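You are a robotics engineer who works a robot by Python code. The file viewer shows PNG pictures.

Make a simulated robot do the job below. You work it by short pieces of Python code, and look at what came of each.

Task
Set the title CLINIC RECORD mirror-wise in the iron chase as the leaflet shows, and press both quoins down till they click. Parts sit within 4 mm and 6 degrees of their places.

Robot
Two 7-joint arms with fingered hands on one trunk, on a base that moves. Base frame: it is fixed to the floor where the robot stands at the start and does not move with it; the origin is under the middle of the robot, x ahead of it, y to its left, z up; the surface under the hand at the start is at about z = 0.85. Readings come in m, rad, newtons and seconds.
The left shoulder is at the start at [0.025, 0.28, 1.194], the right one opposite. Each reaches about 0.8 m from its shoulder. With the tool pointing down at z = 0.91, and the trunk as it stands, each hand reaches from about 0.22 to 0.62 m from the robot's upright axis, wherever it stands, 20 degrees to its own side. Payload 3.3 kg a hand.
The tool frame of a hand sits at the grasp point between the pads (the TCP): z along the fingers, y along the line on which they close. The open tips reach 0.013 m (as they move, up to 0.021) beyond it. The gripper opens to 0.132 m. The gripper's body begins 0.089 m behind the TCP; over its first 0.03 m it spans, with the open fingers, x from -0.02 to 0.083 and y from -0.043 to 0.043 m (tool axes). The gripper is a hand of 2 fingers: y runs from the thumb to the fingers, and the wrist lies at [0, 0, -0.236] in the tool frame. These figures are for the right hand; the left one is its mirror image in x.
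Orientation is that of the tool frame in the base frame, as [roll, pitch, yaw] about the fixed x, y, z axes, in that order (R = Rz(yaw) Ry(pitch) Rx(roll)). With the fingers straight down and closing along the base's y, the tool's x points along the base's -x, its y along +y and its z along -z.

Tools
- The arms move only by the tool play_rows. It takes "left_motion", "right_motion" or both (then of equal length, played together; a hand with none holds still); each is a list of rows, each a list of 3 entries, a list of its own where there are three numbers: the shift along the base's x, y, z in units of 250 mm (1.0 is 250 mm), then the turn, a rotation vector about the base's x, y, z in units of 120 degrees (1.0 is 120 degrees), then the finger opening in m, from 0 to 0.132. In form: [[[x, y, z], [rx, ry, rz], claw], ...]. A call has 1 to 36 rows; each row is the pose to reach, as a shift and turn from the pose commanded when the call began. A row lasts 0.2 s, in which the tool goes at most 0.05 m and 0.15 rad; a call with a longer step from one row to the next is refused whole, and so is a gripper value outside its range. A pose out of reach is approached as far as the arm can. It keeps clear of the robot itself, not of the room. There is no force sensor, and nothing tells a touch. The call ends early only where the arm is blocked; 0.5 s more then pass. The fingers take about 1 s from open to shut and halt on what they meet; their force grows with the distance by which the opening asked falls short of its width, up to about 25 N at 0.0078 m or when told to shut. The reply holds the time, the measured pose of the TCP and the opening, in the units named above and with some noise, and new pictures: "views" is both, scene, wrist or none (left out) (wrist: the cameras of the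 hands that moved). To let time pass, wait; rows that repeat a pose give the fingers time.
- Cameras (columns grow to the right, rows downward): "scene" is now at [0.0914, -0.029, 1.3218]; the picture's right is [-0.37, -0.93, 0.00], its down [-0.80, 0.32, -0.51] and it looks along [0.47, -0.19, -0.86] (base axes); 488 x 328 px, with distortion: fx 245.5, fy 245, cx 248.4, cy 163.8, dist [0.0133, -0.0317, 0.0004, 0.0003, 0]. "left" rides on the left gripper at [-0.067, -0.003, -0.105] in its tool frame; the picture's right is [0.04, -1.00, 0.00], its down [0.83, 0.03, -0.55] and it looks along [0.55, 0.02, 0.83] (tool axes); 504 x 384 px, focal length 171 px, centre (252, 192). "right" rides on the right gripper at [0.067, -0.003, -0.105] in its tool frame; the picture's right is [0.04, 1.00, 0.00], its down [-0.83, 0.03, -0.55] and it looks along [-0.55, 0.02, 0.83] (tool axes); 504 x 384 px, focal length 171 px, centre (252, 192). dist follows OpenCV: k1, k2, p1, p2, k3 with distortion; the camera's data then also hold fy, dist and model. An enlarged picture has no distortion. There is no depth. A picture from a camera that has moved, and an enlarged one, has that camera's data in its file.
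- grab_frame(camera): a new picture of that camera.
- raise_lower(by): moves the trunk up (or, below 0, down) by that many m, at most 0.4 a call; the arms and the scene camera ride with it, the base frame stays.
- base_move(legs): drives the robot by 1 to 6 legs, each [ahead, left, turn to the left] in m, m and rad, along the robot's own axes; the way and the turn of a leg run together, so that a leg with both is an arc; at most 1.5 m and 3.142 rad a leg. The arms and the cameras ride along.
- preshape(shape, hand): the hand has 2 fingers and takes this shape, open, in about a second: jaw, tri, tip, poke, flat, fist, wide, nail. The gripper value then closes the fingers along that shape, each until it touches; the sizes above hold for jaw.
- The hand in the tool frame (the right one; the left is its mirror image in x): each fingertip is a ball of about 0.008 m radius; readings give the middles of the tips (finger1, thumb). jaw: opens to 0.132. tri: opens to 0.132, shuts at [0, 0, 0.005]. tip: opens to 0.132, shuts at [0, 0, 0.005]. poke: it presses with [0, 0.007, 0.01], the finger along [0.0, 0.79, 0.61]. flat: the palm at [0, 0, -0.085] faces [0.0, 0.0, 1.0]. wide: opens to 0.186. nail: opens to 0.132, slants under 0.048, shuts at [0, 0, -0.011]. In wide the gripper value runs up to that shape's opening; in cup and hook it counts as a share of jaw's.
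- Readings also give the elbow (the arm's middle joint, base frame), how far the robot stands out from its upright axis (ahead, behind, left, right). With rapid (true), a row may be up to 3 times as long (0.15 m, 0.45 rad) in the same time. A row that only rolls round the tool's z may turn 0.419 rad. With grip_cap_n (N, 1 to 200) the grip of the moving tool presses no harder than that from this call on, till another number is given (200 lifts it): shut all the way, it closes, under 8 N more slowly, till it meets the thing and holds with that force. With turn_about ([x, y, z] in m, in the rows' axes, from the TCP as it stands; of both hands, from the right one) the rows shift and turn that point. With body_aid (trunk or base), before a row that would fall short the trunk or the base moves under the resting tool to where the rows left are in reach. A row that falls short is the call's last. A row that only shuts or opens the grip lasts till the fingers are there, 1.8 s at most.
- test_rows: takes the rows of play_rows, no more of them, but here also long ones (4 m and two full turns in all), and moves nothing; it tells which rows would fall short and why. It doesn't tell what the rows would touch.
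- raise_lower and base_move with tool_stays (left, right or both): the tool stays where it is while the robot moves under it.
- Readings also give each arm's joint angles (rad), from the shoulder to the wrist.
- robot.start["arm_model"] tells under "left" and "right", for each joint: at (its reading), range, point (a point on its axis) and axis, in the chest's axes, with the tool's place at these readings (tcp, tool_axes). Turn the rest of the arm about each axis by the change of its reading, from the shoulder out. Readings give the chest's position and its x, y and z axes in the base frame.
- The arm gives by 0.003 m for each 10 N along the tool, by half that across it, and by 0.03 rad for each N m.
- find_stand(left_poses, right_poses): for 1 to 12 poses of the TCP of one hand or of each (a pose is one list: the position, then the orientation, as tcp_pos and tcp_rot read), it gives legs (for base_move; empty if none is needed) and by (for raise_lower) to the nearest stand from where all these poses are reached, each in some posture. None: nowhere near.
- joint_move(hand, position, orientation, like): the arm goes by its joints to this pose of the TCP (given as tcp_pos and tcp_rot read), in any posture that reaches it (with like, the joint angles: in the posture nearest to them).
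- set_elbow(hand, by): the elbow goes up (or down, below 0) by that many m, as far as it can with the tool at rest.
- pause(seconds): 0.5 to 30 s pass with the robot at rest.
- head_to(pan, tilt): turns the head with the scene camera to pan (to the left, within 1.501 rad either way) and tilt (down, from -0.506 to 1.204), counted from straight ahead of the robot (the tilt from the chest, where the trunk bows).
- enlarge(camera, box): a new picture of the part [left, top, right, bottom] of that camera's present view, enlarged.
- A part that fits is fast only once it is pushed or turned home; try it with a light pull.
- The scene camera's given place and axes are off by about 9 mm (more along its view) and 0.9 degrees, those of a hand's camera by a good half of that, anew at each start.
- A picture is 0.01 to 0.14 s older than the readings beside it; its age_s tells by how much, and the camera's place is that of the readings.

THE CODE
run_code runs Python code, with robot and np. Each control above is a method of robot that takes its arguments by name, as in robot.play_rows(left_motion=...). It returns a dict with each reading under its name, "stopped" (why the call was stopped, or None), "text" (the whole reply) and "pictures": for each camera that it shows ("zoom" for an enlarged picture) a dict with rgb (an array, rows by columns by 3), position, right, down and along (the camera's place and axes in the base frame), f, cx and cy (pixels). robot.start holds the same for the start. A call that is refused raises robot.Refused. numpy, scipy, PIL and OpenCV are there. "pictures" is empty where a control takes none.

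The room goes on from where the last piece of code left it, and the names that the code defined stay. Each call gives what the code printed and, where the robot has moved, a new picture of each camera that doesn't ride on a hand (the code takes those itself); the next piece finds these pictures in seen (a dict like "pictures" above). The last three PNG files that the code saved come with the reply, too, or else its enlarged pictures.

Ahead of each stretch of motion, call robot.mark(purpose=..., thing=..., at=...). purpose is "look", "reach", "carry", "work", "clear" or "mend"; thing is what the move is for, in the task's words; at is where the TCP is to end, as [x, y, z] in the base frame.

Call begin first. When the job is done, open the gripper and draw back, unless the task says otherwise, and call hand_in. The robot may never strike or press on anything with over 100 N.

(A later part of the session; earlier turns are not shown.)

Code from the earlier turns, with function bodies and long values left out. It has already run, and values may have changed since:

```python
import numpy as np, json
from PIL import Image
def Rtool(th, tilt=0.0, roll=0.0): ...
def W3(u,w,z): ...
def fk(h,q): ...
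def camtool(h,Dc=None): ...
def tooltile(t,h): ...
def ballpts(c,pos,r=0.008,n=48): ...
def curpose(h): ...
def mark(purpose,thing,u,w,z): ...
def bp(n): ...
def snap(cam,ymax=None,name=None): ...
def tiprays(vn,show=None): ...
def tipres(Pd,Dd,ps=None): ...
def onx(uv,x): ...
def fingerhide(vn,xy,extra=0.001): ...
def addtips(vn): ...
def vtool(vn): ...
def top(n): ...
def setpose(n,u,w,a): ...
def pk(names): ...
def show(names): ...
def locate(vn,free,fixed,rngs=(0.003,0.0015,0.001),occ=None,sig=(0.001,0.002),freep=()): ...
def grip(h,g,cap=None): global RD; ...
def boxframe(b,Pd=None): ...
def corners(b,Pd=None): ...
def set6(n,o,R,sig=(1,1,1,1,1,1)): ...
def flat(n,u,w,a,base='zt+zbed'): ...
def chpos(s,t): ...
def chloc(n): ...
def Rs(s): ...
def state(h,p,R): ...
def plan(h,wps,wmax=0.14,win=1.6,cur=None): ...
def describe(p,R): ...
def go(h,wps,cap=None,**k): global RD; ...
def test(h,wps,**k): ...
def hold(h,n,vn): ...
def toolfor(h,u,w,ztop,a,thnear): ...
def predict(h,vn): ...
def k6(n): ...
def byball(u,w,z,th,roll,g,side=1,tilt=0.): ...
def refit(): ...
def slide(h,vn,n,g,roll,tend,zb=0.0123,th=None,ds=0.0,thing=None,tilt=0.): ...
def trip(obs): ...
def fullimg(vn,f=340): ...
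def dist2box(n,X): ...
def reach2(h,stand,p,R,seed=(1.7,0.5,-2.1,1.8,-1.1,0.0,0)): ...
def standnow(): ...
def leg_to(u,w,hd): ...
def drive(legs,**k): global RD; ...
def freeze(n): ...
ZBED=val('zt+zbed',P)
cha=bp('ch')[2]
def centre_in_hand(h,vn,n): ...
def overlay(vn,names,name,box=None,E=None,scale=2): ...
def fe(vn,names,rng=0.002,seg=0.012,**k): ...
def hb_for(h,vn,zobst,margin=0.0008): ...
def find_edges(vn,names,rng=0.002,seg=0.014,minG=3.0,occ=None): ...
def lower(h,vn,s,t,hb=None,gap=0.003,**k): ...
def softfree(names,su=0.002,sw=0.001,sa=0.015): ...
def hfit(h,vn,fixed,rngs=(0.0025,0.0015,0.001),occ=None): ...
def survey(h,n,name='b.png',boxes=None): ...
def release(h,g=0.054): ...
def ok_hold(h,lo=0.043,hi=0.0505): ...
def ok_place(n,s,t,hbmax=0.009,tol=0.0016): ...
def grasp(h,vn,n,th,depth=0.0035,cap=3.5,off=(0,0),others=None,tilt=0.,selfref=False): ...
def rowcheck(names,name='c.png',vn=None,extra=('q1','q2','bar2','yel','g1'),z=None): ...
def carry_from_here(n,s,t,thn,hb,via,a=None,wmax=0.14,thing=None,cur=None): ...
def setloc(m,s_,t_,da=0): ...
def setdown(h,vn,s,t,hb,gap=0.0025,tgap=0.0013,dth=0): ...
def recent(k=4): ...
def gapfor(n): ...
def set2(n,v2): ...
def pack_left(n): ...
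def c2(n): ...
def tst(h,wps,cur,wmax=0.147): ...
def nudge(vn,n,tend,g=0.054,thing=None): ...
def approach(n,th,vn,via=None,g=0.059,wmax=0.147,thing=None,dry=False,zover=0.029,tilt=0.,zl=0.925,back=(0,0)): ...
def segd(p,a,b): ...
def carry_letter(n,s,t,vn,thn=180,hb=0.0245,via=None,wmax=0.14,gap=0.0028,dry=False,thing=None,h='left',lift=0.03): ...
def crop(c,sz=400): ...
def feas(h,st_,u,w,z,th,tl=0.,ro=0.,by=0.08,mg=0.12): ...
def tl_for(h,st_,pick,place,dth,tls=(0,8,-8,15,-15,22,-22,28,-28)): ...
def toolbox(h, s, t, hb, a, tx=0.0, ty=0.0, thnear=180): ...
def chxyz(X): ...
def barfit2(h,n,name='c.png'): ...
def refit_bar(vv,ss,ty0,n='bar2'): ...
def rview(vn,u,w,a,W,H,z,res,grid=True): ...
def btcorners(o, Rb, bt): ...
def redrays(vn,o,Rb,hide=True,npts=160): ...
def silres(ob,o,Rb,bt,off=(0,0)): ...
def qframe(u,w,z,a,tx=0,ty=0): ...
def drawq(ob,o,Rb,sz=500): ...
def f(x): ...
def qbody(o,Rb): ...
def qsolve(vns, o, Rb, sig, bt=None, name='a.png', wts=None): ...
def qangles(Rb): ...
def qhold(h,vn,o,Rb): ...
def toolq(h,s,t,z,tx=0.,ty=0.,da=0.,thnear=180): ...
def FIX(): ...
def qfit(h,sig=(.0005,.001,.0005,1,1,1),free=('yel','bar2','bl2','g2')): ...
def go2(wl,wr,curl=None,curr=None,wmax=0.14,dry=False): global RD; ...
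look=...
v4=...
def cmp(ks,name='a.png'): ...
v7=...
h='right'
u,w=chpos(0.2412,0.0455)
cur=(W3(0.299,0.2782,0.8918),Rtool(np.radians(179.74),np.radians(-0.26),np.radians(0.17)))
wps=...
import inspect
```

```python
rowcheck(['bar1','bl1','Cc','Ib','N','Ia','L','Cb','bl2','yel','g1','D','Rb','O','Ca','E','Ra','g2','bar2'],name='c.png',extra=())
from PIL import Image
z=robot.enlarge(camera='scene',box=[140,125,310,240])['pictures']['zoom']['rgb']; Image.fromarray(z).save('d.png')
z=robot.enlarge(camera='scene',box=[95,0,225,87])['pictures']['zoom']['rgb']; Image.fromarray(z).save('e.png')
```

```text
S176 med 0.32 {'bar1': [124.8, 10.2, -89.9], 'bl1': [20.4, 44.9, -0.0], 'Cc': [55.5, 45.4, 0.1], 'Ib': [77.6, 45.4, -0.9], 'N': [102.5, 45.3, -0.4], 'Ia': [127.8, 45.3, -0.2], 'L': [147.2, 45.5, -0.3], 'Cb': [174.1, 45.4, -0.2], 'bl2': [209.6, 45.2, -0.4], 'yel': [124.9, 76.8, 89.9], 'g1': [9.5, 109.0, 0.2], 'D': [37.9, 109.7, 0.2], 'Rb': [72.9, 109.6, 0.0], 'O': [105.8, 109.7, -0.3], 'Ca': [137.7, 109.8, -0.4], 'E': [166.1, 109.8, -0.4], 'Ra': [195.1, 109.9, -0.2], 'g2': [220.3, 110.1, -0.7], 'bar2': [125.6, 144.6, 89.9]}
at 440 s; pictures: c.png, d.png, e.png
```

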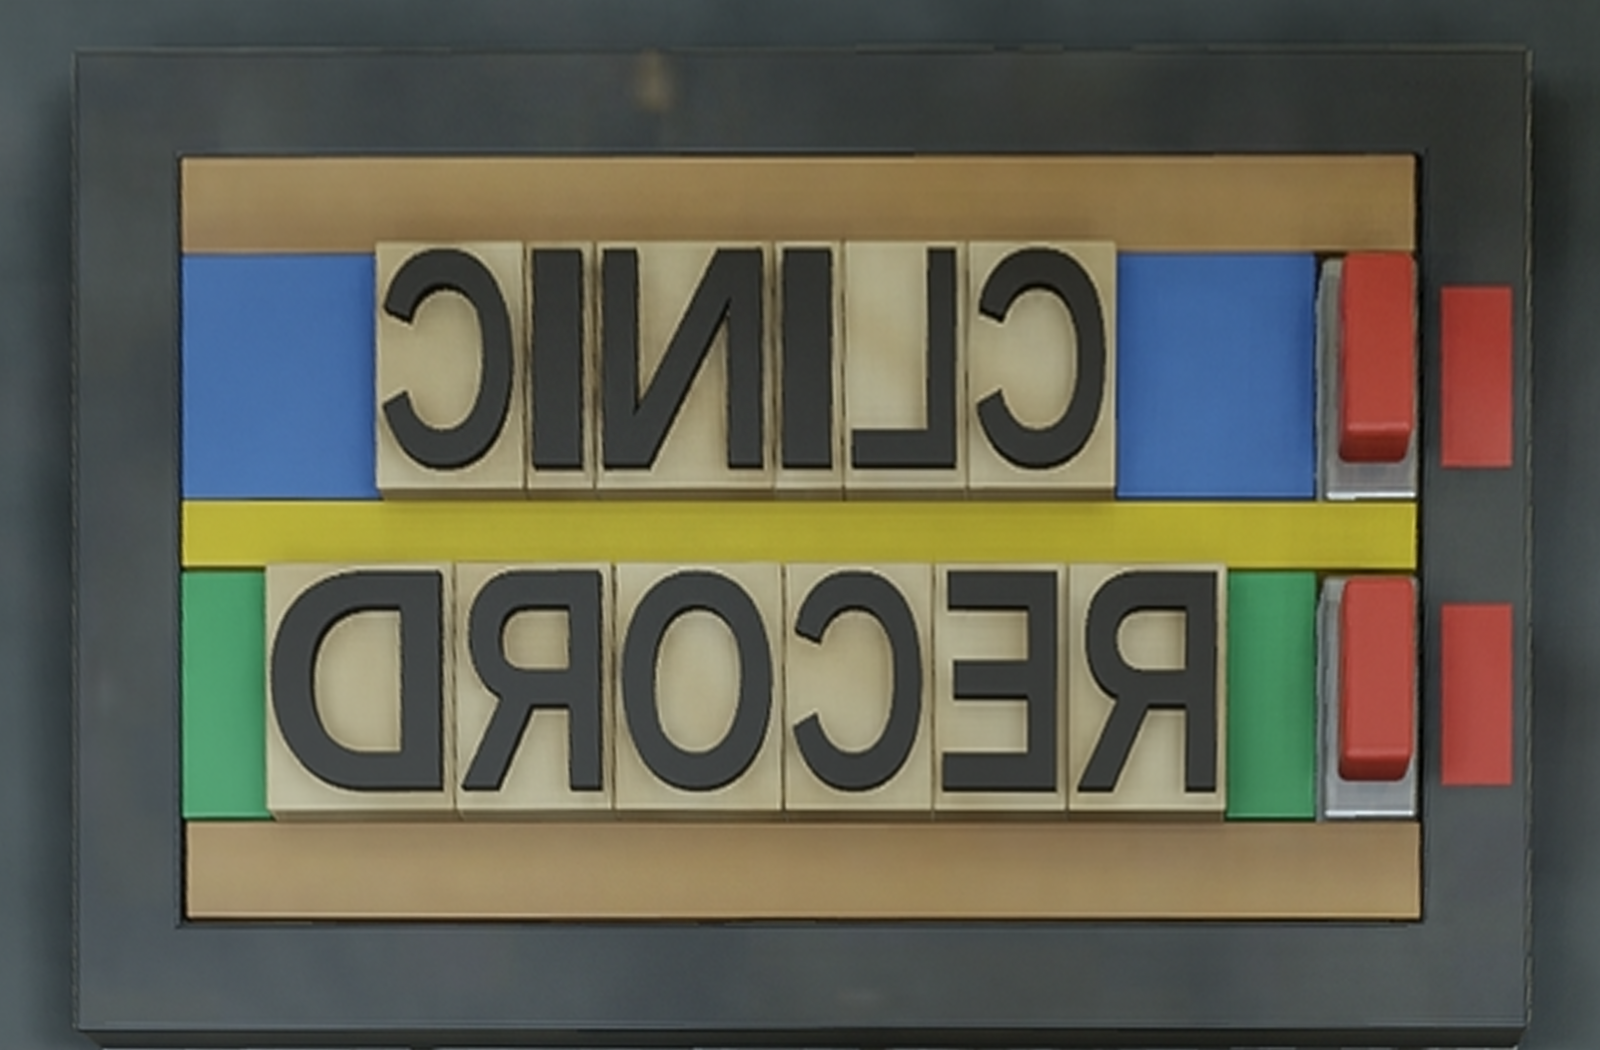

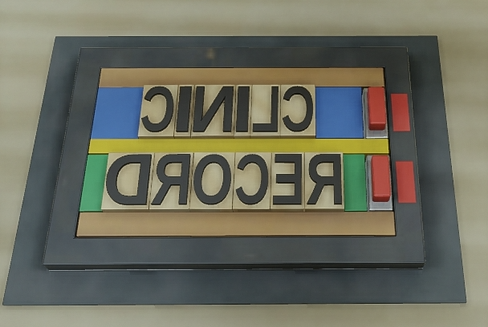

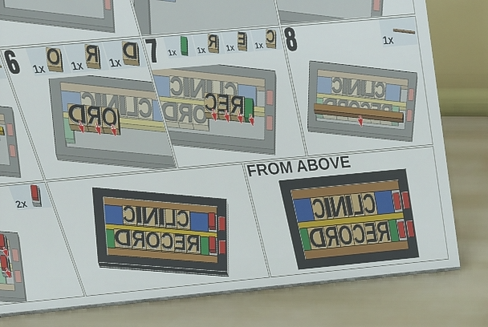

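Request:
hand_in()

```text
Handed in.
```

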